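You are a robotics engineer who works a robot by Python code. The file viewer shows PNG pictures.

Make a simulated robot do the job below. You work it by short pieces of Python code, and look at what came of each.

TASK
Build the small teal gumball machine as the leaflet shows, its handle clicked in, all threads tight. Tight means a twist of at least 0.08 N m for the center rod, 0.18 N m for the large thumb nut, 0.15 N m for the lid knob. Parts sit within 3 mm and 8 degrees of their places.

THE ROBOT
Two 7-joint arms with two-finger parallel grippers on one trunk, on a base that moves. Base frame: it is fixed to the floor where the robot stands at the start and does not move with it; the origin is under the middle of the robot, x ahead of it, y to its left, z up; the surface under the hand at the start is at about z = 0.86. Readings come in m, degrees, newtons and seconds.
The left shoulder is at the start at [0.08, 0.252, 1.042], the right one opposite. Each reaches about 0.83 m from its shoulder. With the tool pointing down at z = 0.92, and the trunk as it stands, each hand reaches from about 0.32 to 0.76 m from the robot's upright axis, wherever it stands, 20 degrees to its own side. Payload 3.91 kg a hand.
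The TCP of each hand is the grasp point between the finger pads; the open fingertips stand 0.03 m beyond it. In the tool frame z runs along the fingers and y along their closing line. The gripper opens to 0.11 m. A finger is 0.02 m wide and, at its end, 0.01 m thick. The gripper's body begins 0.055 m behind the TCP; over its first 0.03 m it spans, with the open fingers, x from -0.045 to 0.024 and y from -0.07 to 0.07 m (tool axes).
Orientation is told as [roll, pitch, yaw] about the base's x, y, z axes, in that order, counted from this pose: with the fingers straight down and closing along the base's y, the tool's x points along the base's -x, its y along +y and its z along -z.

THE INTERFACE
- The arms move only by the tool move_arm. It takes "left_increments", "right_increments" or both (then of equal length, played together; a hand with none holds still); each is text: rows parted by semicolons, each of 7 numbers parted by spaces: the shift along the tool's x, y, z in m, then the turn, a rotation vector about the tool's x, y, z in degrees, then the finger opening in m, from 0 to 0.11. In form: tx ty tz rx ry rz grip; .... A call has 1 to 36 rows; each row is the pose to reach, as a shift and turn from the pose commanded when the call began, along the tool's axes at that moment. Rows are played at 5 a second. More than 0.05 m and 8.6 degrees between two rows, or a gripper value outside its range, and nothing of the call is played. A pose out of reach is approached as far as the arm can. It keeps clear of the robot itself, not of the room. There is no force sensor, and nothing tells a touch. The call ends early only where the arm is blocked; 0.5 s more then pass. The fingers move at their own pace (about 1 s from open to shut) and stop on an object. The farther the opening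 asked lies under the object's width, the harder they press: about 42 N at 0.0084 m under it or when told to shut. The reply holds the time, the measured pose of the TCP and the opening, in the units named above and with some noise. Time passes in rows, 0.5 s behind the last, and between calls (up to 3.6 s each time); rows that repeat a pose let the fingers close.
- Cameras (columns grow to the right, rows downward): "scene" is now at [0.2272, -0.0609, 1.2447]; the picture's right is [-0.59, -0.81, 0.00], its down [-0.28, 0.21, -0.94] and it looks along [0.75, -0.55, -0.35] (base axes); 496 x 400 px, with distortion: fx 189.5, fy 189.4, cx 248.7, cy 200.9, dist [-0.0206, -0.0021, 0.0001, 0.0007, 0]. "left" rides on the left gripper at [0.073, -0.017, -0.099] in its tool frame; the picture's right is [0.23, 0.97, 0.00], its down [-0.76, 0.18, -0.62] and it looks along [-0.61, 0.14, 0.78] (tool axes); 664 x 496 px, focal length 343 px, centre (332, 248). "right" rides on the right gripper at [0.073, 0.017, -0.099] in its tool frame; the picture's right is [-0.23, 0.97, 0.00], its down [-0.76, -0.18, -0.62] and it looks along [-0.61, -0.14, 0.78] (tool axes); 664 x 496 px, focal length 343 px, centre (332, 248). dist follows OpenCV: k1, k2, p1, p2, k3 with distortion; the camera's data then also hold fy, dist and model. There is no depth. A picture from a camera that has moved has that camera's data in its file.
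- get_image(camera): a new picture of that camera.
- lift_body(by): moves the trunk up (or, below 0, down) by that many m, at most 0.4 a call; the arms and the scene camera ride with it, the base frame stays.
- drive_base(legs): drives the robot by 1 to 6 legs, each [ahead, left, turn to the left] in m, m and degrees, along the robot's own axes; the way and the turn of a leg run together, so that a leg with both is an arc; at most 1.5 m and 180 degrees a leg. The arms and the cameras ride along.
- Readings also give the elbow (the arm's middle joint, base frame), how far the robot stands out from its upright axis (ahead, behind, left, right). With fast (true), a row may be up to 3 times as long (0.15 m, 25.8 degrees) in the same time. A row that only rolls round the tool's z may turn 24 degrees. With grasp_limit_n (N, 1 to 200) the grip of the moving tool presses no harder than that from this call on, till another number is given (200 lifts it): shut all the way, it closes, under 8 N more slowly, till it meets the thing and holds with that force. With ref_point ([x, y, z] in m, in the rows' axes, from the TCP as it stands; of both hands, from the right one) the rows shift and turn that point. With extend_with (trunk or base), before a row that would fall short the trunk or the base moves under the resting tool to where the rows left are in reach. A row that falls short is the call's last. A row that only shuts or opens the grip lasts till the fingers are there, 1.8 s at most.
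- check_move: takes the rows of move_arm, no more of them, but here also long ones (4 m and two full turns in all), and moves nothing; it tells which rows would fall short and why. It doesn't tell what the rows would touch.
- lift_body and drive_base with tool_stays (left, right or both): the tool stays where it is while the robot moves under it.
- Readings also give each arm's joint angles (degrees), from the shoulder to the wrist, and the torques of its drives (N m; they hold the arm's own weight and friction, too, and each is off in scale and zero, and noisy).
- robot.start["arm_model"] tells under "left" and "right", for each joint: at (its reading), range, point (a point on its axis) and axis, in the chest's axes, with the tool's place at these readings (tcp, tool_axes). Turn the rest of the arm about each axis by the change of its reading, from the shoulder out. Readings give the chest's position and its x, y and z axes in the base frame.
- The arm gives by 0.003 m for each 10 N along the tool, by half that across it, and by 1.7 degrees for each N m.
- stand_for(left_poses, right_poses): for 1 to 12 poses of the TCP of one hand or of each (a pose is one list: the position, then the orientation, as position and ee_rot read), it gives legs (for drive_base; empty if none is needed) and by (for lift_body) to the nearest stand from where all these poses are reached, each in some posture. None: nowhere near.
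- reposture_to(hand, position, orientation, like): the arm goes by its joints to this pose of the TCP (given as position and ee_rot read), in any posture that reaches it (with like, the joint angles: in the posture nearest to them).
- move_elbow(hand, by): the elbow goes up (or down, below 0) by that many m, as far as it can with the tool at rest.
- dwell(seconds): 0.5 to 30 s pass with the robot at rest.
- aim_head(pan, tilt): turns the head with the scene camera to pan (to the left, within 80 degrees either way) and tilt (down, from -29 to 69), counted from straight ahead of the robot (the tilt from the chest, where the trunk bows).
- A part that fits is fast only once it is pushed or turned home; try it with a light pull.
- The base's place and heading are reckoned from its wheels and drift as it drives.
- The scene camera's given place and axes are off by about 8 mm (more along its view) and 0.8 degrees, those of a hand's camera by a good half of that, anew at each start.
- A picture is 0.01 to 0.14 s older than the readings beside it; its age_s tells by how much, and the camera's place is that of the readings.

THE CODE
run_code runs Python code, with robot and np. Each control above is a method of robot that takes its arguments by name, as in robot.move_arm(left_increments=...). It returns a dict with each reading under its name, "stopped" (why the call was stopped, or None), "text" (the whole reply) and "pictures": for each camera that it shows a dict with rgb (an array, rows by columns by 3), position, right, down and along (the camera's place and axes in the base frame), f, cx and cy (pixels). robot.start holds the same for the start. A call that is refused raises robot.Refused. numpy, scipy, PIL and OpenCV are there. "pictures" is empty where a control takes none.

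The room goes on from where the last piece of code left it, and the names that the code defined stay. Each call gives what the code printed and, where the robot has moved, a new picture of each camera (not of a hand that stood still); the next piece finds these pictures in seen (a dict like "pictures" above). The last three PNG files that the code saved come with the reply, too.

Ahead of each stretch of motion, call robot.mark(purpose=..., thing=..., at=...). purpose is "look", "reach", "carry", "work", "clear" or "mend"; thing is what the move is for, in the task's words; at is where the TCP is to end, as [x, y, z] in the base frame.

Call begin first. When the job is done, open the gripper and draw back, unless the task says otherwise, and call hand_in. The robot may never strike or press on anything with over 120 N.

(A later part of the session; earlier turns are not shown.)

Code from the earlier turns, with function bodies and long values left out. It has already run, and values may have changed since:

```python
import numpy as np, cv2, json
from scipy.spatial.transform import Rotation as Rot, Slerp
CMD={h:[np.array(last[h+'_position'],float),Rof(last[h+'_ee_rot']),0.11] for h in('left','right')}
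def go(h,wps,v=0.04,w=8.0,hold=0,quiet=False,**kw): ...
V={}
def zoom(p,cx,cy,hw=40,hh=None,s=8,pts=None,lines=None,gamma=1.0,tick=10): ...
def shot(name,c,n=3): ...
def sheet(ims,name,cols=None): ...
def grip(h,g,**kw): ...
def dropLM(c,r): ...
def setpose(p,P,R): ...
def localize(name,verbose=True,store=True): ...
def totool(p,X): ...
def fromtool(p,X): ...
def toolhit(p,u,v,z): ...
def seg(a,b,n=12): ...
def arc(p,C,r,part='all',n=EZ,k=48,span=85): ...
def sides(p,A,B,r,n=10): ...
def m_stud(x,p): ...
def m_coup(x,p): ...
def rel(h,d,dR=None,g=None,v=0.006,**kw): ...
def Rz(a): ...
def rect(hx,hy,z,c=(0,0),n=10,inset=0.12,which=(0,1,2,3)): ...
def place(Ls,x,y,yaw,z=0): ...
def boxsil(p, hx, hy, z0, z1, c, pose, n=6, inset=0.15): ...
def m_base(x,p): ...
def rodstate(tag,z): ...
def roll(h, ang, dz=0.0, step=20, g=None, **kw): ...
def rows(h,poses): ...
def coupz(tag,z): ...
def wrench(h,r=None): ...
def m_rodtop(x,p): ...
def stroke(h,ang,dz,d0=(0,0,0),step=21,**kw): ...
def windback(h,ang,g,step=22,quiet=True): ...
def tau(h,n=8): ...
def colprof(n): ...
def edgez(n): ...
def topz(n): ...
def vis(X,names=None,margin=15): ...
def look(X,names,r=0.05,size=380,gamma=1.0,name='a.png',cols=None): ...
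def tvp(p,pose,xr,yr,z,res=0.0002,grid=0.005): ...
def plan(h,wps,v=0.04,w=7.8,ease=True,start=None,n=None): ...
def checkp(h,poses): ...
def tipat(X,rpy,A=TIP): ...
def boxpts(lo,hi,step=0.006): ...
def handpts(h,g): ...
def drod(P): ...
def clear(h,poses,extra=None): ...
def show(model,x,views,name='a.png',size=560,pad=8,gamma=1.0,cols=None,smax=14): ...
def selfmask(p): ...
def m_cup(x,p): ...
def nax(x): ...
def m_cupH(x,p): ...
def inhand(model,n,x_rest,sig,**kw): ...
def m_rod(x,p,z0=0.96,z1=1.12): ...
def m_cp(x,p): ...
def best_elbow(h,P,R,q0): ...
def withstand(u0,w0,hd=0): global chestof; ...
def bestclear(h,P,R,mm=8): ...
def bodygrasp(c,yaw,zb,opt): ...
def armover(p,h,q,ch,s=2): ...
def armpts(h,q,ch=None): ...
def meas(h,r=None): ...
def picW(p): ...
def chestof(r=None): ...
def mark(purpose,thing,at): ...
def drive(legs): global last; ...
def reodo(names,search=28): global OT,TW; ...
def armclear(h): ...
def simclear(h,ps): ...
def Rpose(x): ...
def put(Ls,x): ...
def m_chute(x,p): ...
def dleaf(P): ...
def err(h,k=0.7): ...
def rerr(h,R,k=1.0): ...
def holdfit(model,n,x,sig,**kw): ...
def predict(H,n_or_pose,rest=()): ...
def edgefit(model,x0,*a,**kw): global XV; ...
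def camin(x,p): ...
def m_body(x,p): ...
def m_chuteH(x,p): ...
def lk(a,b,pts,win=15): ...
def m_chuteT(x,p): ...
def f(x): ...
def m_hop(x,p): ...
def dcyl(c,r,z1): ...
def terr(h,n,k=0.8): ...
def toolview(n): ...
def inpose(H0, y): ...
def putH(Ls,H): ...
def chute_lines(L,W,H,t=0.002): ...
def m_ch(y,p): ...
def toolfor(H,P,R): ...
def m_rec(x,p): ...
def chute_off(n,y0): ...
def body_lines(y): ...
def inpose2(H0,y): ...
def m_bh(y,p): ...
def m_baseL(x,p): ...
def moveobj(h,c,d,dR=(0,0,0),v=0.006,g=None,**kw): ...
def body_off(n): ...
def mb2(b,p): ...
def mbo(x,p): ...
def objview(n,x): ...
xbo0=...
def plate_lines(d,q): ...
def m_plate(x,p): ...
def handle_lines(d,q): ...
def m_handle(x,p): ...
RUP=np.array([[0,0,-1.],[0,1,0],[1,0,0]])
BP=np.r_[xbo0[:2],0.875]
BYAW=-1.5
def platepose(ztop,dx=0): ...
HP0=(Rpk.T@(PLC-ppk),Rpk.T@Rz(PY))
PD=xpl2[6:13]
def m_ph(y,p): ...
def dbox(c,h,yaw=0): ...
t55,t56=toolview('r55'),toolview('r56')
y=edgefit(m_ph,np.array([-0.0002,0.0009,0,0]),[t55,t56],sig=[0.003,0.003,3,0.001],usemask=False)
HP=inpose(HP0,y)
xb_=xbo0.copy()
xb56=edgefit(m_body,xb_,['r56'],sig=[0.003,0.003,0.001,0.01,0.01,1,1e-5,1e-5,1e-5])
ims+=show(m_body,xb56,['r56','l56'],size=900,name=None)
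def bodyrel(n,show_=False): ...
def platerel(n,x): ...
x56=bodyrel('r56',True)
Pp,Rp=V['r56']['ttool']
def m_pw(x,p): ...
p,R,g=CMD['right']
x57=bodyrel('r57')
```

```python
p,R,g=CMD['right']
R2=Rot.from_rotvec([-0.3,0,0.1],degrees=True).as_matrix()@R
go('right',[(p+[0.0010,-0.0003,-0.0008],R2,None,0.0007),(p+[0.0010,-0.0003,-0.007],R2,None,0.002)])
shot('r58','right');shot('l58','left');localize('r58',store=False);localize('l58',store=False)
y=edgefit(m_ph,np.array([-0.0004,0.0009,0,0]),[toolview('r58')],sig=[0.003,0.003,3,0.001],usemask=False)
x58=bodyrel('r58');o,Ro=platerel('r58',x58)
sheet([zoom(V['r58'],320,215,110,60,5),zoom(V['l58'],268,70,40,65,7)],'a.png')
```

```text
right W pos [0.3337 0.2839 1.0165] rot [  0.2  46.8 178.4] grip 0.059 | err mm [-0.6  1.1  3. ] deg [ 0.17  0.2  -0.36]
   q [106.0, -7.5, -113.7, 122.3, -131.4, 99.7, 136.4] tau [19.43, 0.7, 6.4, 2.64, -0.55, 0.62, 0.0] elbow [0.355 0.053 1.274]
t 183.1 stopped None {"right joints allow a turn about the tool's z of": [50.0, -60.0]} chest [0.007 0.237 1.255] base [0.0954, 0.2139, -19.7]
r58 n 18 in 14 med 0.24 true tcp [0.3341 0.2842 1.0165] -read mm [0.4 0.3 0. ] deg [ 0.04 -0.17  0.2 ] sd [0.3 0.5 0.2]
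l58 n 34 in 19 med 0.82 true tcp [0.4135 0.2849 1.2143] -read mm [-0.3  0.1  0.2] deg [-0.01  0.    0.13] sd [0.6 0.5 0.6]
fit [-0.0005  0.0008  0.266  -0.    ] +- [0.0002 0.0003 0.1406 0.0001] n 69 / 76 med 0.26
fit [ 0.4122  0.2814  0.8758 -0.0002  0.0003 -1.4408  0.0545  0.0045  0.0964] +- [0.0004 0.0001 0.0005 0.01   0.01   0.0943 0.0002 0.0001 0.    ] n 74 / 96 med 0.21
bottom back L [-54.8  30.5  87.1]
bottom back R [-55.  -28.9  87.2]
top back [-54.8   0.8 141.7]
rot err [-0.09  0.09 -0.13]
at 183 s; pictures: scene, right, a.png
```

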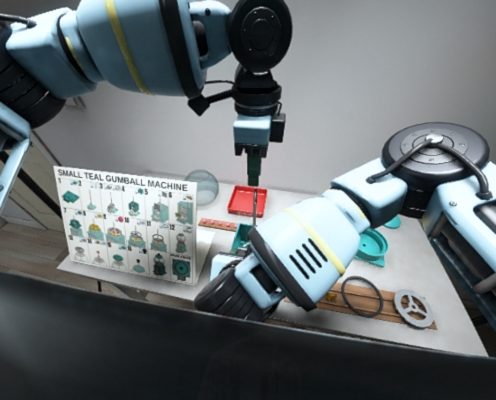

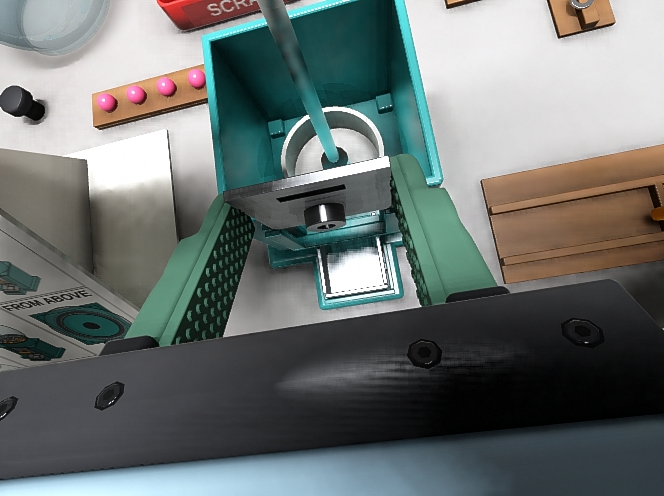

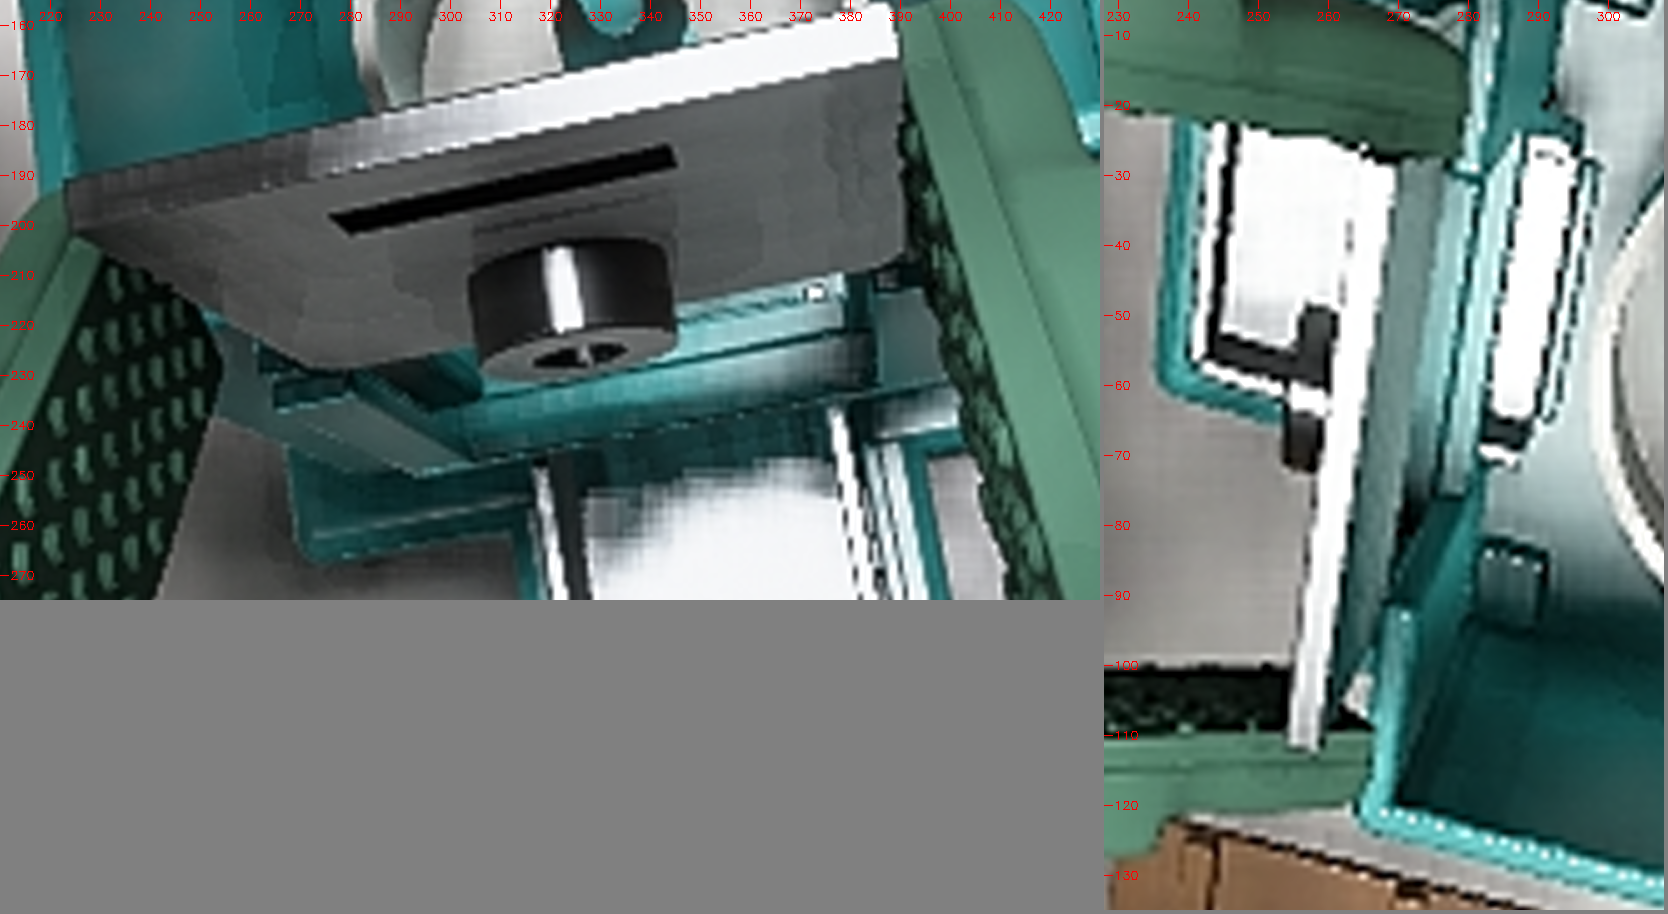

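```python
p,R,g=CMD['right']
go('right',[(p+[0.0001,-0.0005,-0.006],None,None,0.003),(p+[0.0001,-0.0005,-0.0205],None,None,0.004)])
shot('r59','right');shot('l59','left');localize('r59',store=False);localize('l59',store=False)
y=edgefit(m_ph,np.array([-0.0004,0.0009,0,0]),[toolview('r59')],sig=[0.003,0.003,3,0.001],usemask=False)
x59=bodyrel('r59');o,Ro=platerel('r59',x59)
sheet([zoom(V['r59'],320,215,110,60,5),zoom(V['l59'],268,70,40,65,7)],'a.png')
```

```text
right W pos [0.3345 0.2832 0.996 ] rot [  0.2  46.8 178.4] grip 0.059 | err mm [0.1 1.  3. ] deg [ 0.17  0.2  -0.36]
   q [104.5, -8.4, -116.7, 121.0, -133.5, 98.5, 137.8] tau [19.22, 0.96, 6.03, 2.23, -0.53, 0.56, -0.02] elbow [0.354 0.062 1.267]
t 184.8 stopped None {"right joints allow a turn about the tool's z of": [60.0, -50.0]} chest [0.007 0.237 1.255] base [0.0954, 0.2139, -19.7]
r59 n 8 in 7 med 0.31 true tcp [0.3344 0.2834 0.9965] -read mm [-0.1  0.3  0.5] deg [ 0.01 -0.07  0.16] sd [0.4 0.5 0.4]
l59 n 34 in 18 med 0.85 true tcp [0.4135 0.2849 1.2144] -read mm [-0.3  0.2  0.2] deg [-0.01  0.    0.12] sd [0.6 0.5 0.6]
fit [-0.0006  0.0013  0.4495 -0.0001] +- [0.0002 0.0003 0.1472 0.0001] n 67 / 76 med 0.31
fit [ 0.4112  0.2813  0.876   0.      0.0004 -1.6437  0.0546  0.0044  0.0964] +- [0.0004 0.0001 0.0005 0.01   0.01   0.0991 0.0002 0.0001 0.    ] n 59 / 96 med 0.21
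bottom back L [-53.8  29.6  66.8]
bottom back R [-53.7 -29.8  67. ]
top back [-53.6  -0.  121.5]
rot err [-0.12  0.18  0.04]
at 185 s; pictures: scene, right, a.png
```

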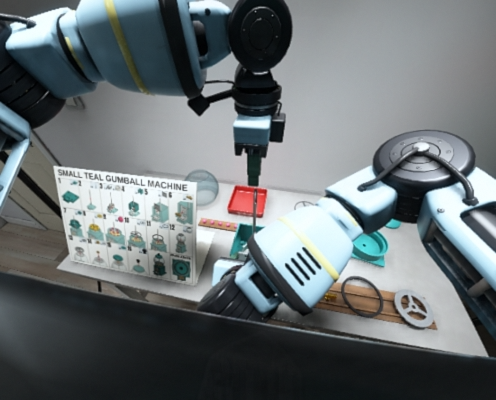

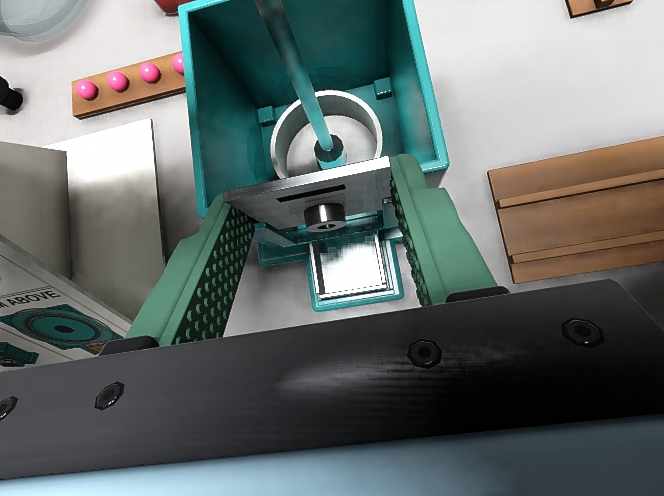

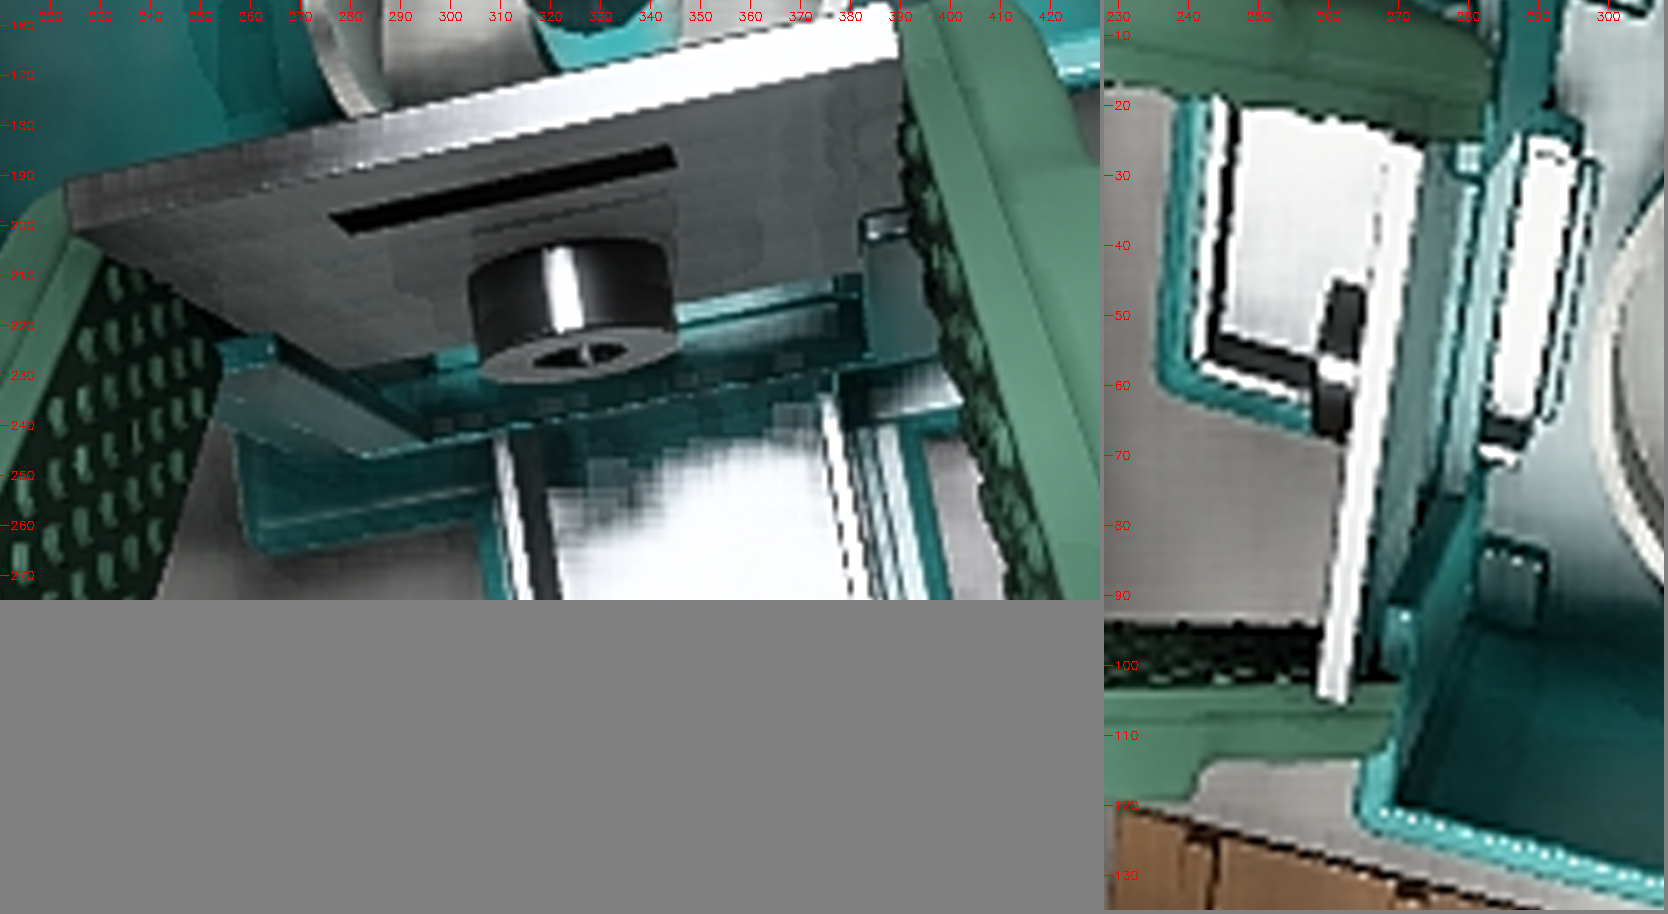

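```python
mark('clear','coin plate',CMD['right'][0])
grip('right',0.068)
shot('r60','right');shot('l60','left');localize('r60',store=False);localize('l60',store=False)
sheet([zoom(V['r60'],320,215,110,60,5),zoom(V['l60'],268,70,40,65,7)],'a.png')
```

```text
right W pos [0.3345 0.2832 0.9958] rot [  0.2  46.8 178.4] grip 0.0675 | err mm [0.1 1.  2.8] deg [ 0.17  0.2  -0.36]
   q [104.5, -8.4, -116.7, 121.0, -133.6, 98.5, 137.8] tau [19.3, 0.84, 6.21, 2.86, -0.52, 0.58, 0.02] elbow [0.354 0.062 1.267]
t 185.4 stopped None {"right joints allow a turn about the tool's z of": [60.0, -50.0]} chest [0.007 0.237 1.255] base [0.0954, 0.2139, -19.7]
r60 n 8 in 8 med 0.36 true tcp [0.3344 0.2834 0.9963] -read mm [-0.1  0.3  0.5] deg [ 0.01 -0.08  0.17] sd [0.4 0.5 0.4]
l60 n 34 in 18 med 0.83 true tcp [0.4135 0.2849 1.2143] -read mm [-0.3  0.1  0.2] deg [-0.01  0.    0.13] sd [0.6 0.5 0.6]
at 185 s; pictures: scene, right, a.png
```

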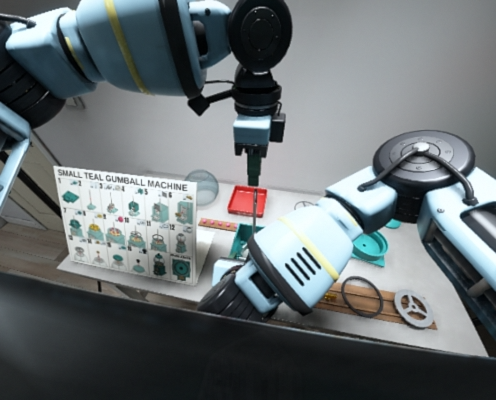

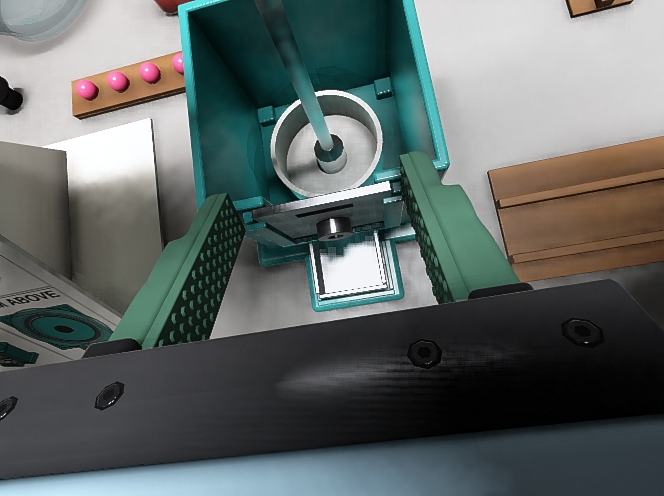

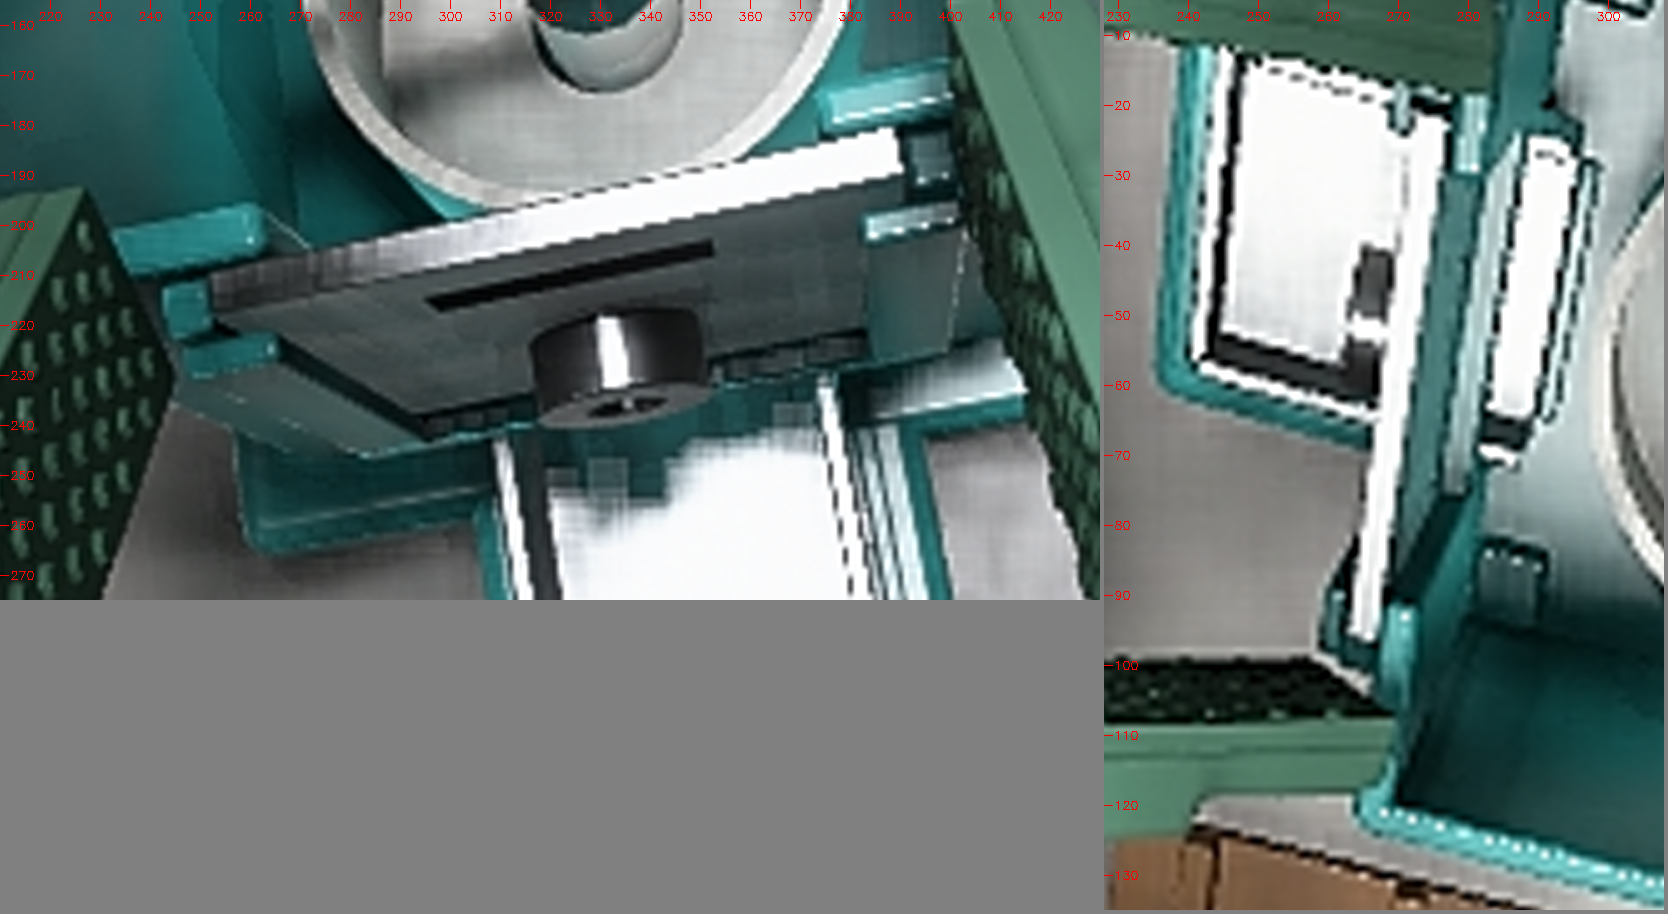

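```python
def m_pb(x,p):
    H=(x[:3],Rz(x[3])@RUP);return putH(plate_lines(PD,H[1].T@(p['position']-H[0]))+[seg((0.0273,-0.026,0),(0.0273,0.026,0),14)],H)
x0=np.r_[BP+Rz(BYAW)@[-0.0587,0,0.069],BYAW]
xpb=edgefit(m_pb,x0,['r60','l60'],sig=[0.002,0.002,0.004,1])
print('in body',Rz(-BYAW)@(xpb[:3]-BP))
ims=show(m_pb,xpb,['r60','l60'],name=None,size=900)
HC=np.array([0.331,0.065,0.882])
print(vis(HC))
sheet(ims,'a.png')
look(HC,['r52','r53','r54','l56','r56'],r=0.032,size=600,name='b.png',cols=3);
```

```text
fit [ 0.3532  0.2828  0.9446 -1.3155] +- [0.0001 0.0001 0.0003 0.1478] n 139 / 180 med 0.51
in body [-0.0587  0.0001  0.0696]
[(np.float64(0.15), 'r53', 76), (np.float64(0.15), 'r54', 76), (np.float64(0.2), 'r52', 66), (np.float64(0.24), 'r37', 40), (np.float64(0.25), 'r35', 42), (np.float64(0.27), 'r45', 39), (np.float64(0.27), 'r47', 39), (np.float64(0.27), 'r48', 39), (np.float64(0.38), 'pl', 26), (np.float64(0.43), 'r20', 34), (np.float64(0.44), 'r28', 53), (np.float64(0.45), 'r32', 53), (np.float64(0.52), 'l52', 35), (np.float64(0.52), 'l56', 35), (np.float64(0.52), 'l57', 35), (np.float64(0.52), 'l58', 35), (np.float64(0.52), 'l59', 35), (np.float64(0.52), 'l60', 35), (np.float64(0.72), 'l33', 51), (np.float64(0.99), 'l32', 62)]
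at 185 s; pictures: a.png, b.png
```

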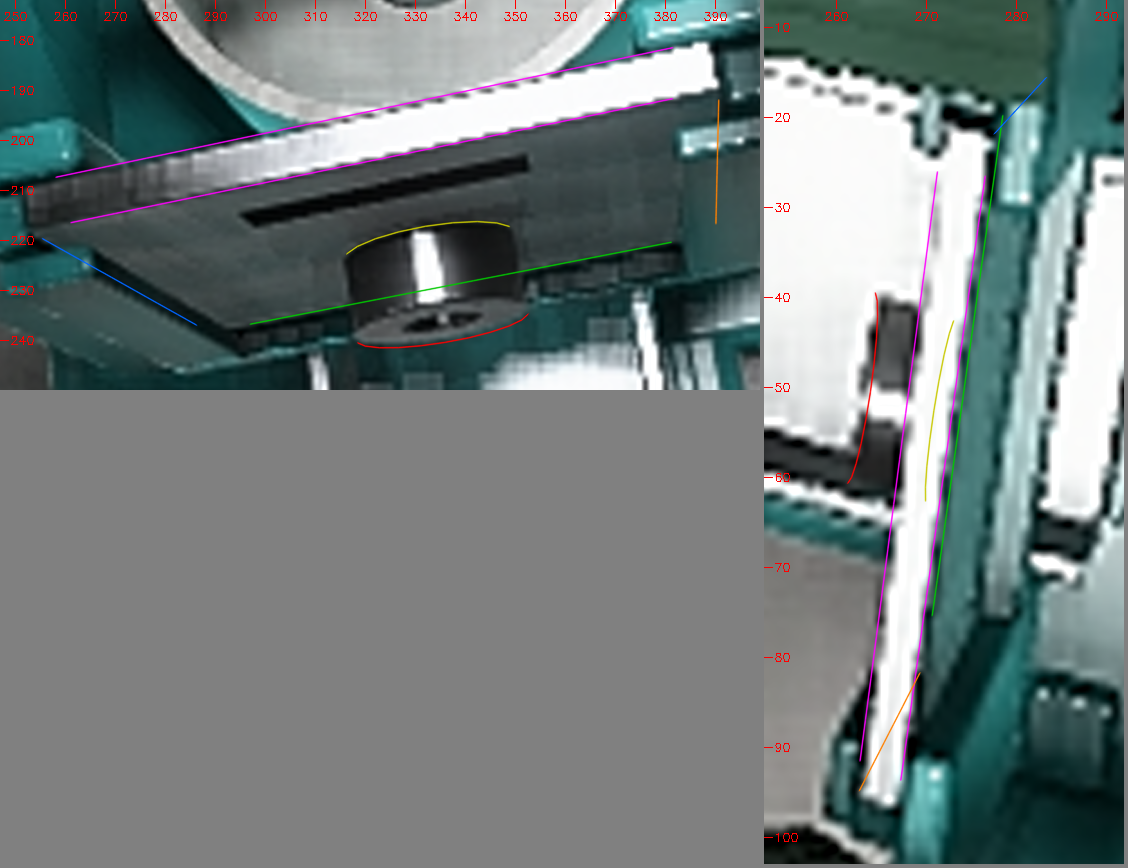

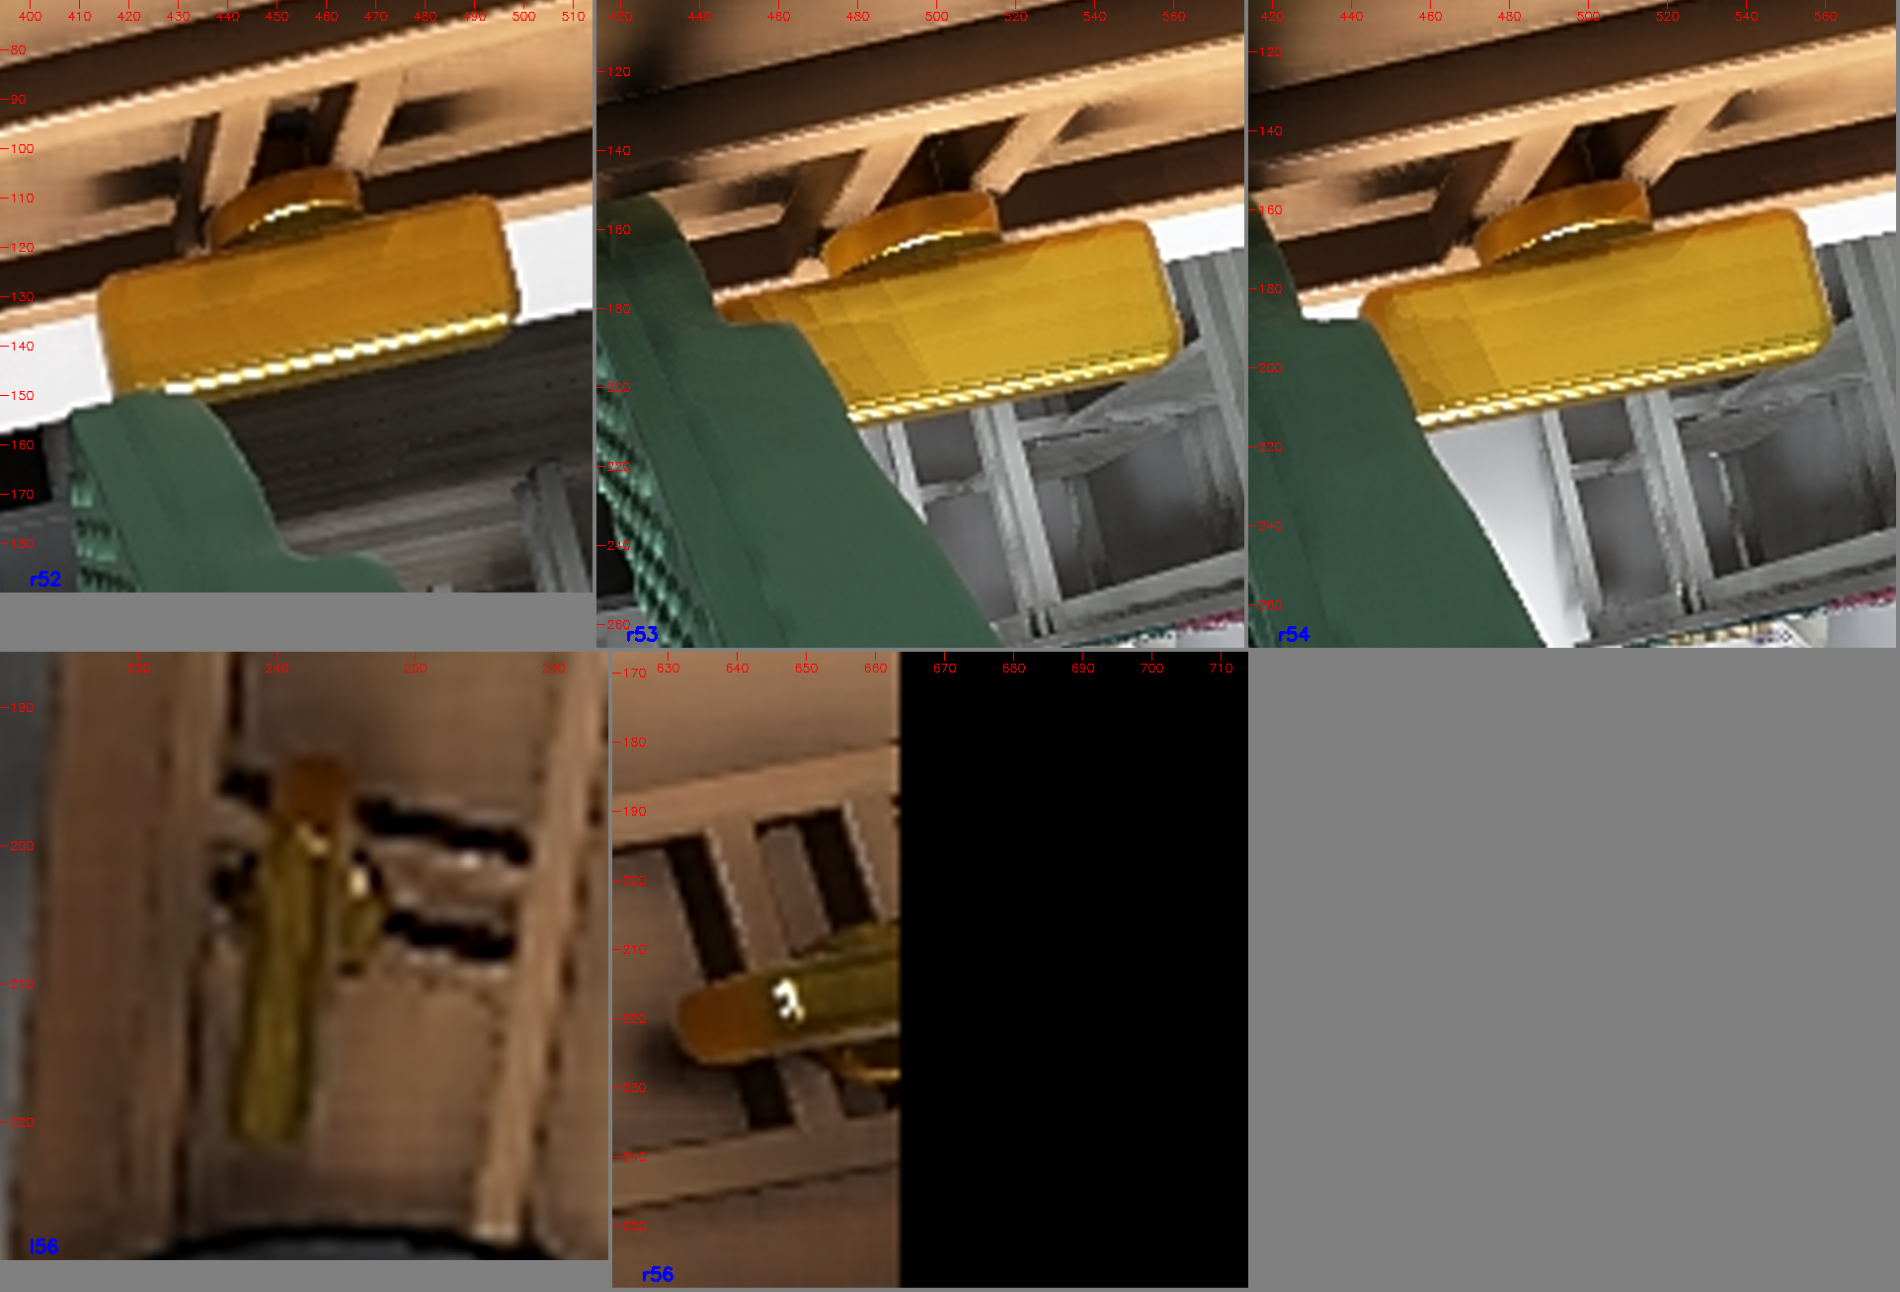

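```python
a=look(HC-[0,0,0.008],['r52','r54'],r=0.016,size=900,name=None,gamma=0.5)
b=look(HC,['r37','r35','r45','r47'],r=0.032,size=450,name=None,gamma=0.7)
sheet(a,'a.png');sheet(b,'b.png')
for n in ['r52','r53','r54','r55','r37','r35','r45','r47']:print(n,V[n]['position'].round(3),'ttool' in V[n])
```

```text
r52 [0.512 0.108 0.962] True
r53 [0.47  0.109 0.918] False
r54 [0.47  0.108 0.916] True
r55 [0.458 0.113 1.006] False
r37 [0.486 0.034 1.066] False
r35 [ 0.489 -0.002  1.07 ] True
r45 [0.493 0.018 1.089] True
r47 [0.492 0.016 1.089] False
at 185 s; pictures: a.png, b.png
```

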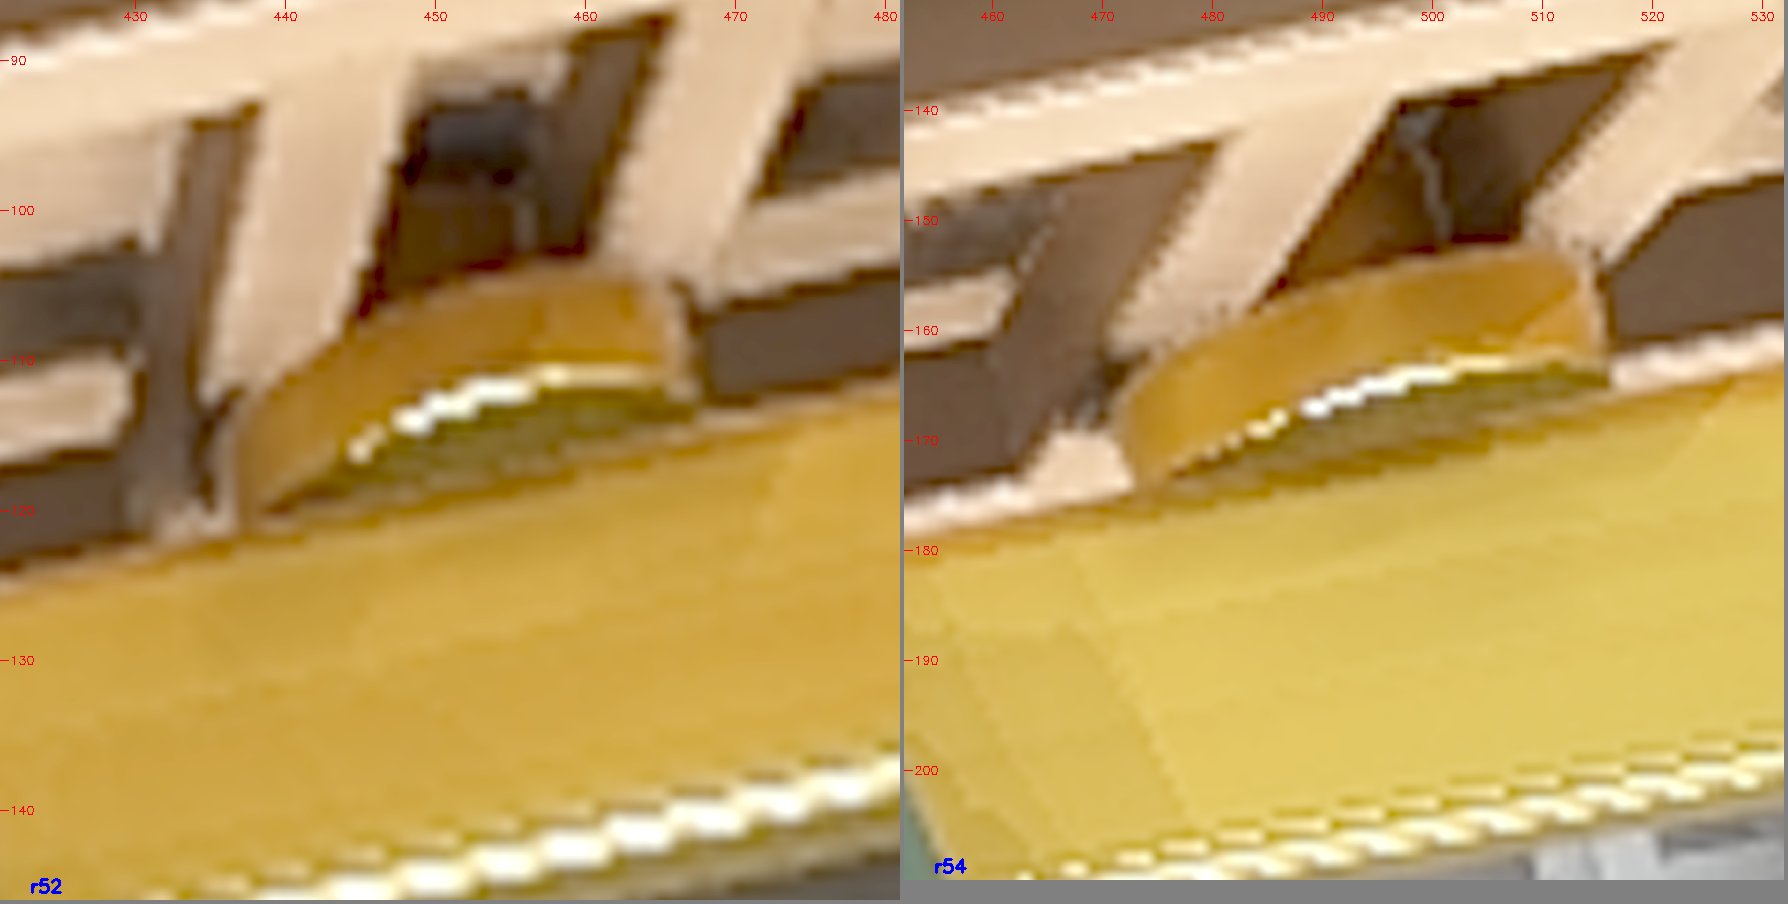

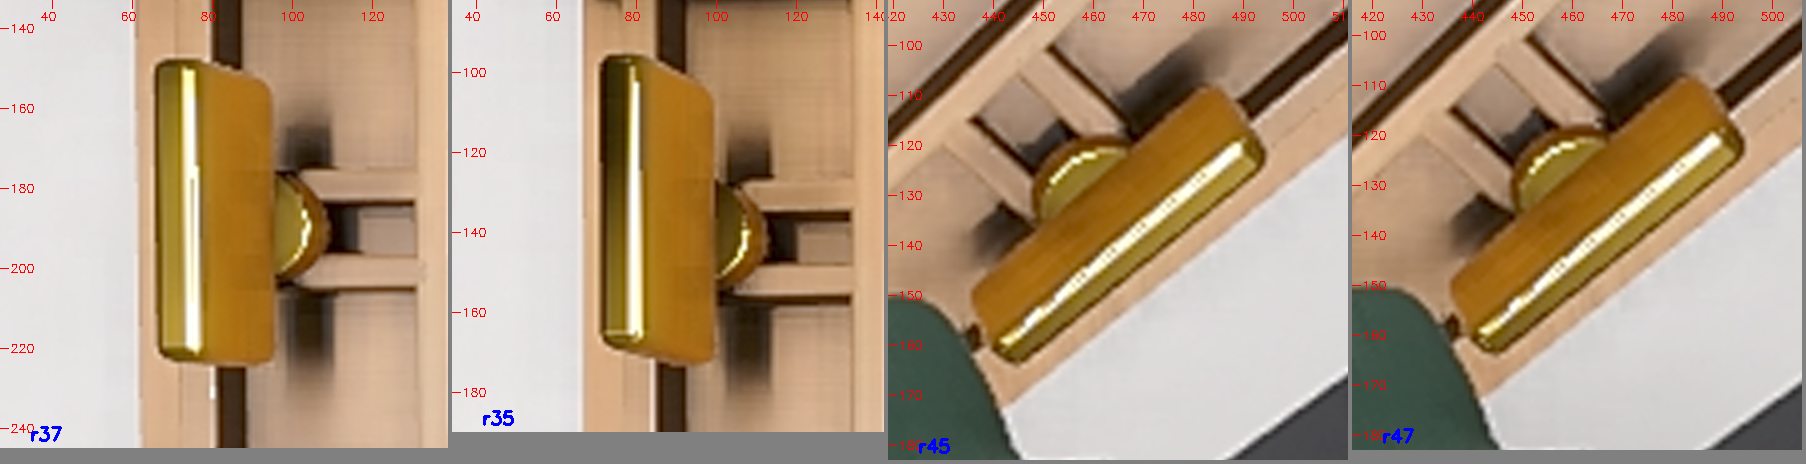

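```python
def rbox_sil(q,lo,hi,rr,q0=None,n=12,inset=0.08):
    # silhouette lines of a rounded box seen from q (local frame)
    lo=np.array(lo)+rr;hi=np.array(hi)-rr;q0=q if q0 is None else q0;o=[];P={'position':q}
    for ax in range(3):
        a,b=[k for k in range(3) if k!=ax]
        for sa in(-1,1):
            for sb in(-1,1):
                fa=(q0[a]-(hi[a] if sa>0 else lo[a]))*sa>0;fb=(q0[b]-(hi[b] if sb>0 else lo[b]))*sb>0
                if fa==fb:continue
                A=np.zeros(3);A[a]=hi[a] if sa>0 else lo[a];A[b]=hi[b] if sb>0 else lo[b];B=A.copy();A[ax]=lo[ax];B[ax]=hi[ax];A,B=A+(B-A)*inset,B-(B-A)*inset
                out=np.zeros(3);out[a]=sa;out[b]=sb;k=max(4,int(n*(hi[ax]-lo[ax])/0.03)) if q0 is q else NP[ax]
                S=sides(P,A,B,rr,k);o.append(max(S,key=lambda L:(L[0]-A)@out))
    return o
NP=[3,16,6]
def hand_lines(d,q,q0,stem=False):
    hl,ht,z1,z0,hr,rr=d[:6];P={'position':q}
    o=rbox_sil(q,(-ht,-hl,z0),(ht,hl,z1),rr,q0)
    o+=[arc(P,[0,0,0.0003],hr,'near',k=48,span=55)]
    if abs(q0[2])<0.1:o+=sides(P,[0,0,0.001],[0,0,0.003],hr,3)
    return o
def m_hd(x,p):
    q=Rpose(x).T@(p['position']-x[:3]);return put(hand_lines(x[6:12],q,camin(x,p)+0),x)
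x0=np.array([0.331,0.065,0.870,0,0,-1.8,0.0208,0.0035,0.019,0.004,0.008,0.0015])
vs=['r52','r54','r37','r35','r45']
for n in vs:
    if 'ttool' not in V[n]:localize(n,store=False)
show(m_hd,x0,vs,cols=3,size=600);
```

```text
r37 n 4 in 4 med 0.3 true tcp [0.4713 0.0325 0.9498] -read mm [ 0.6 -1.2  0.2] deg [-0.07 -0.05 -0.02] sd [0.4 0.4 0.5]
at 185 s; pictures: a.png
```

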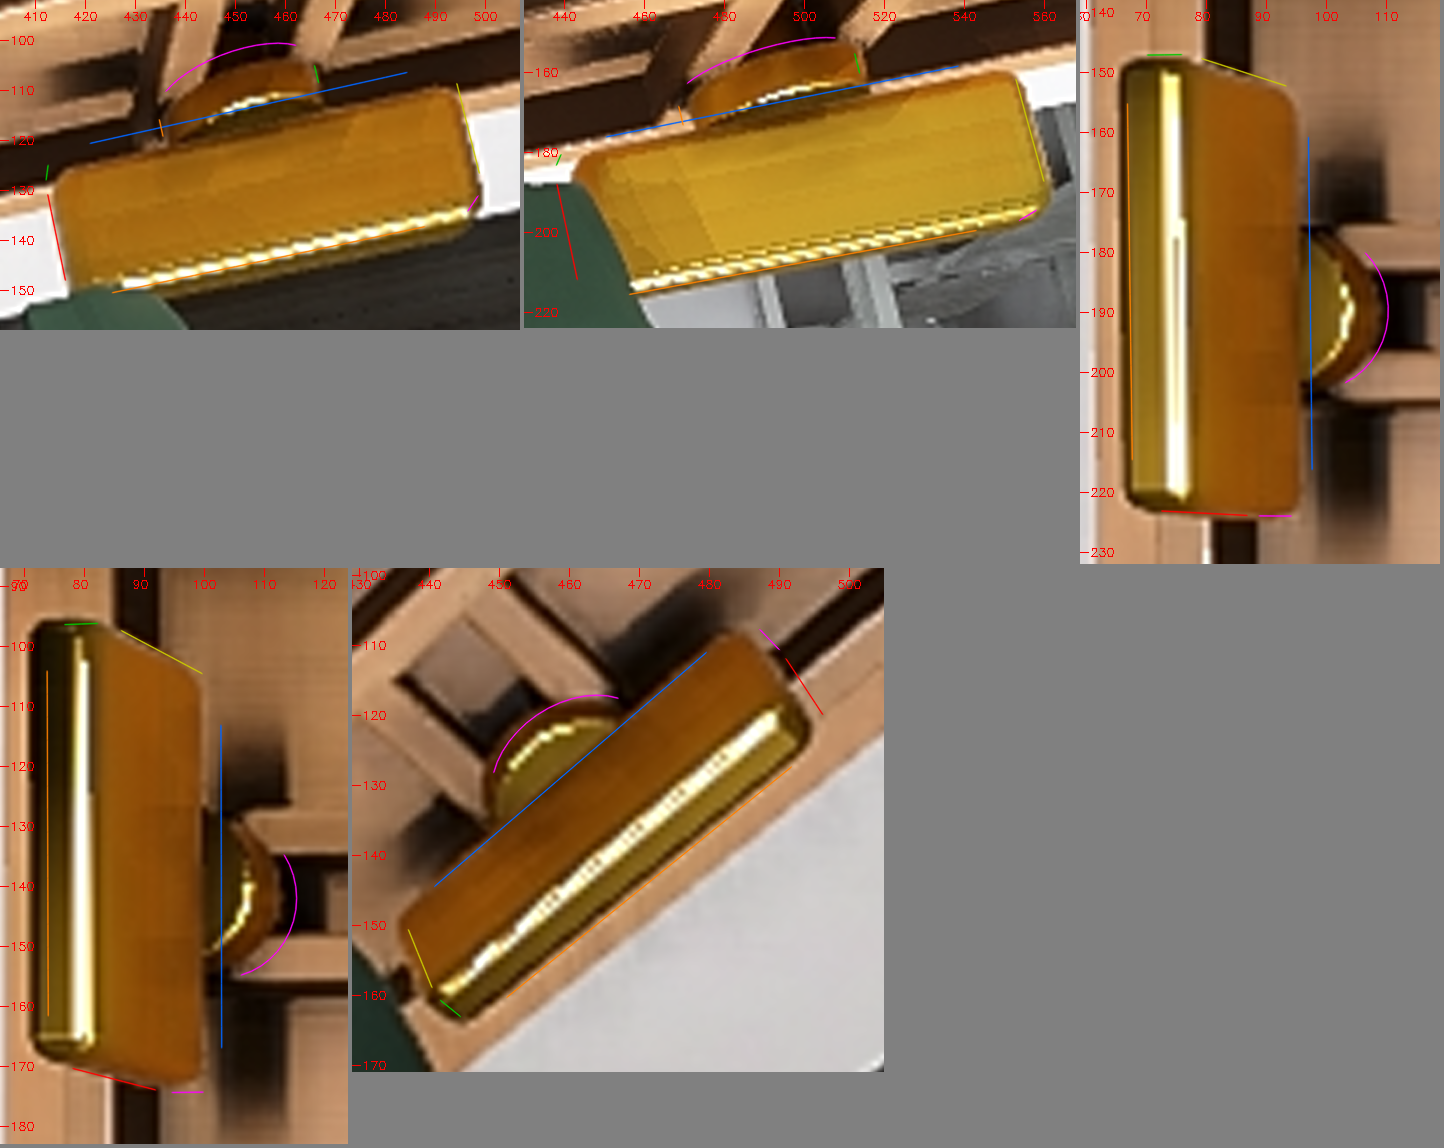

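```python
for i,n in enumerate(vs):V[n]['idx']=i
def m_hd2(x,p):
    i=p['idx'];y=x[:12].copy();y[:3]+=x[12+3*i:15+3*i];q=Rpose(y).T@(p['position']-y[:3]);q0=Rpose(x0).T@(p['position']-x0[:3]);return put(hand_lines(y[6:12],q,q0),y)
x0=np.array([0.3305,0.0648,0.871,0,0,-1.8,0.0204,0.0033,0.0185,0.0042,0.0077,0.0015])
xx=np.r_[x0,np.zeros(15)]
sg=[0.002,0.002,0.002,0.01,0.01,1,0.001,0.001,0.002,0.002,0.001,0.0003]+[0.0007]*15
np.set_printoptions(precision=4,suppress=True,linewidth=200)
xh=edgefit(m_hd2,xx,vs,sg)
show(m_hd2,xh,vs,cols=3,size=600);
```

```text
fit [ 0.3309  0.0649  0.8712  0.     -0.0002 -1.8027  0.0206  0.004   0.0181  0.0047  0.0081  0.0014 -0.0006 -0.0001  0.0002 -0.0003 -0.0007 -0.0007  0.0002 -0.0003  0.0003 -0.0004  0.0003  0.0006
  0.0011  0.0008 -0.0004] +- [0.0006 0.0003 0.0006 0.01   0.01   0.2377 0.0001 0.0001 0.0001 0.0001 0.0001 0.0003 0.0005 0.0004 0.0004 0.0005 0.0004 0.0005 0.0004 0.0003 0.0005 0.0004 0.0004 0.0005 0.0005 0.0004 0.0006] n 286 / 332 med 0.18
at 185 s; pictures: a.png
```

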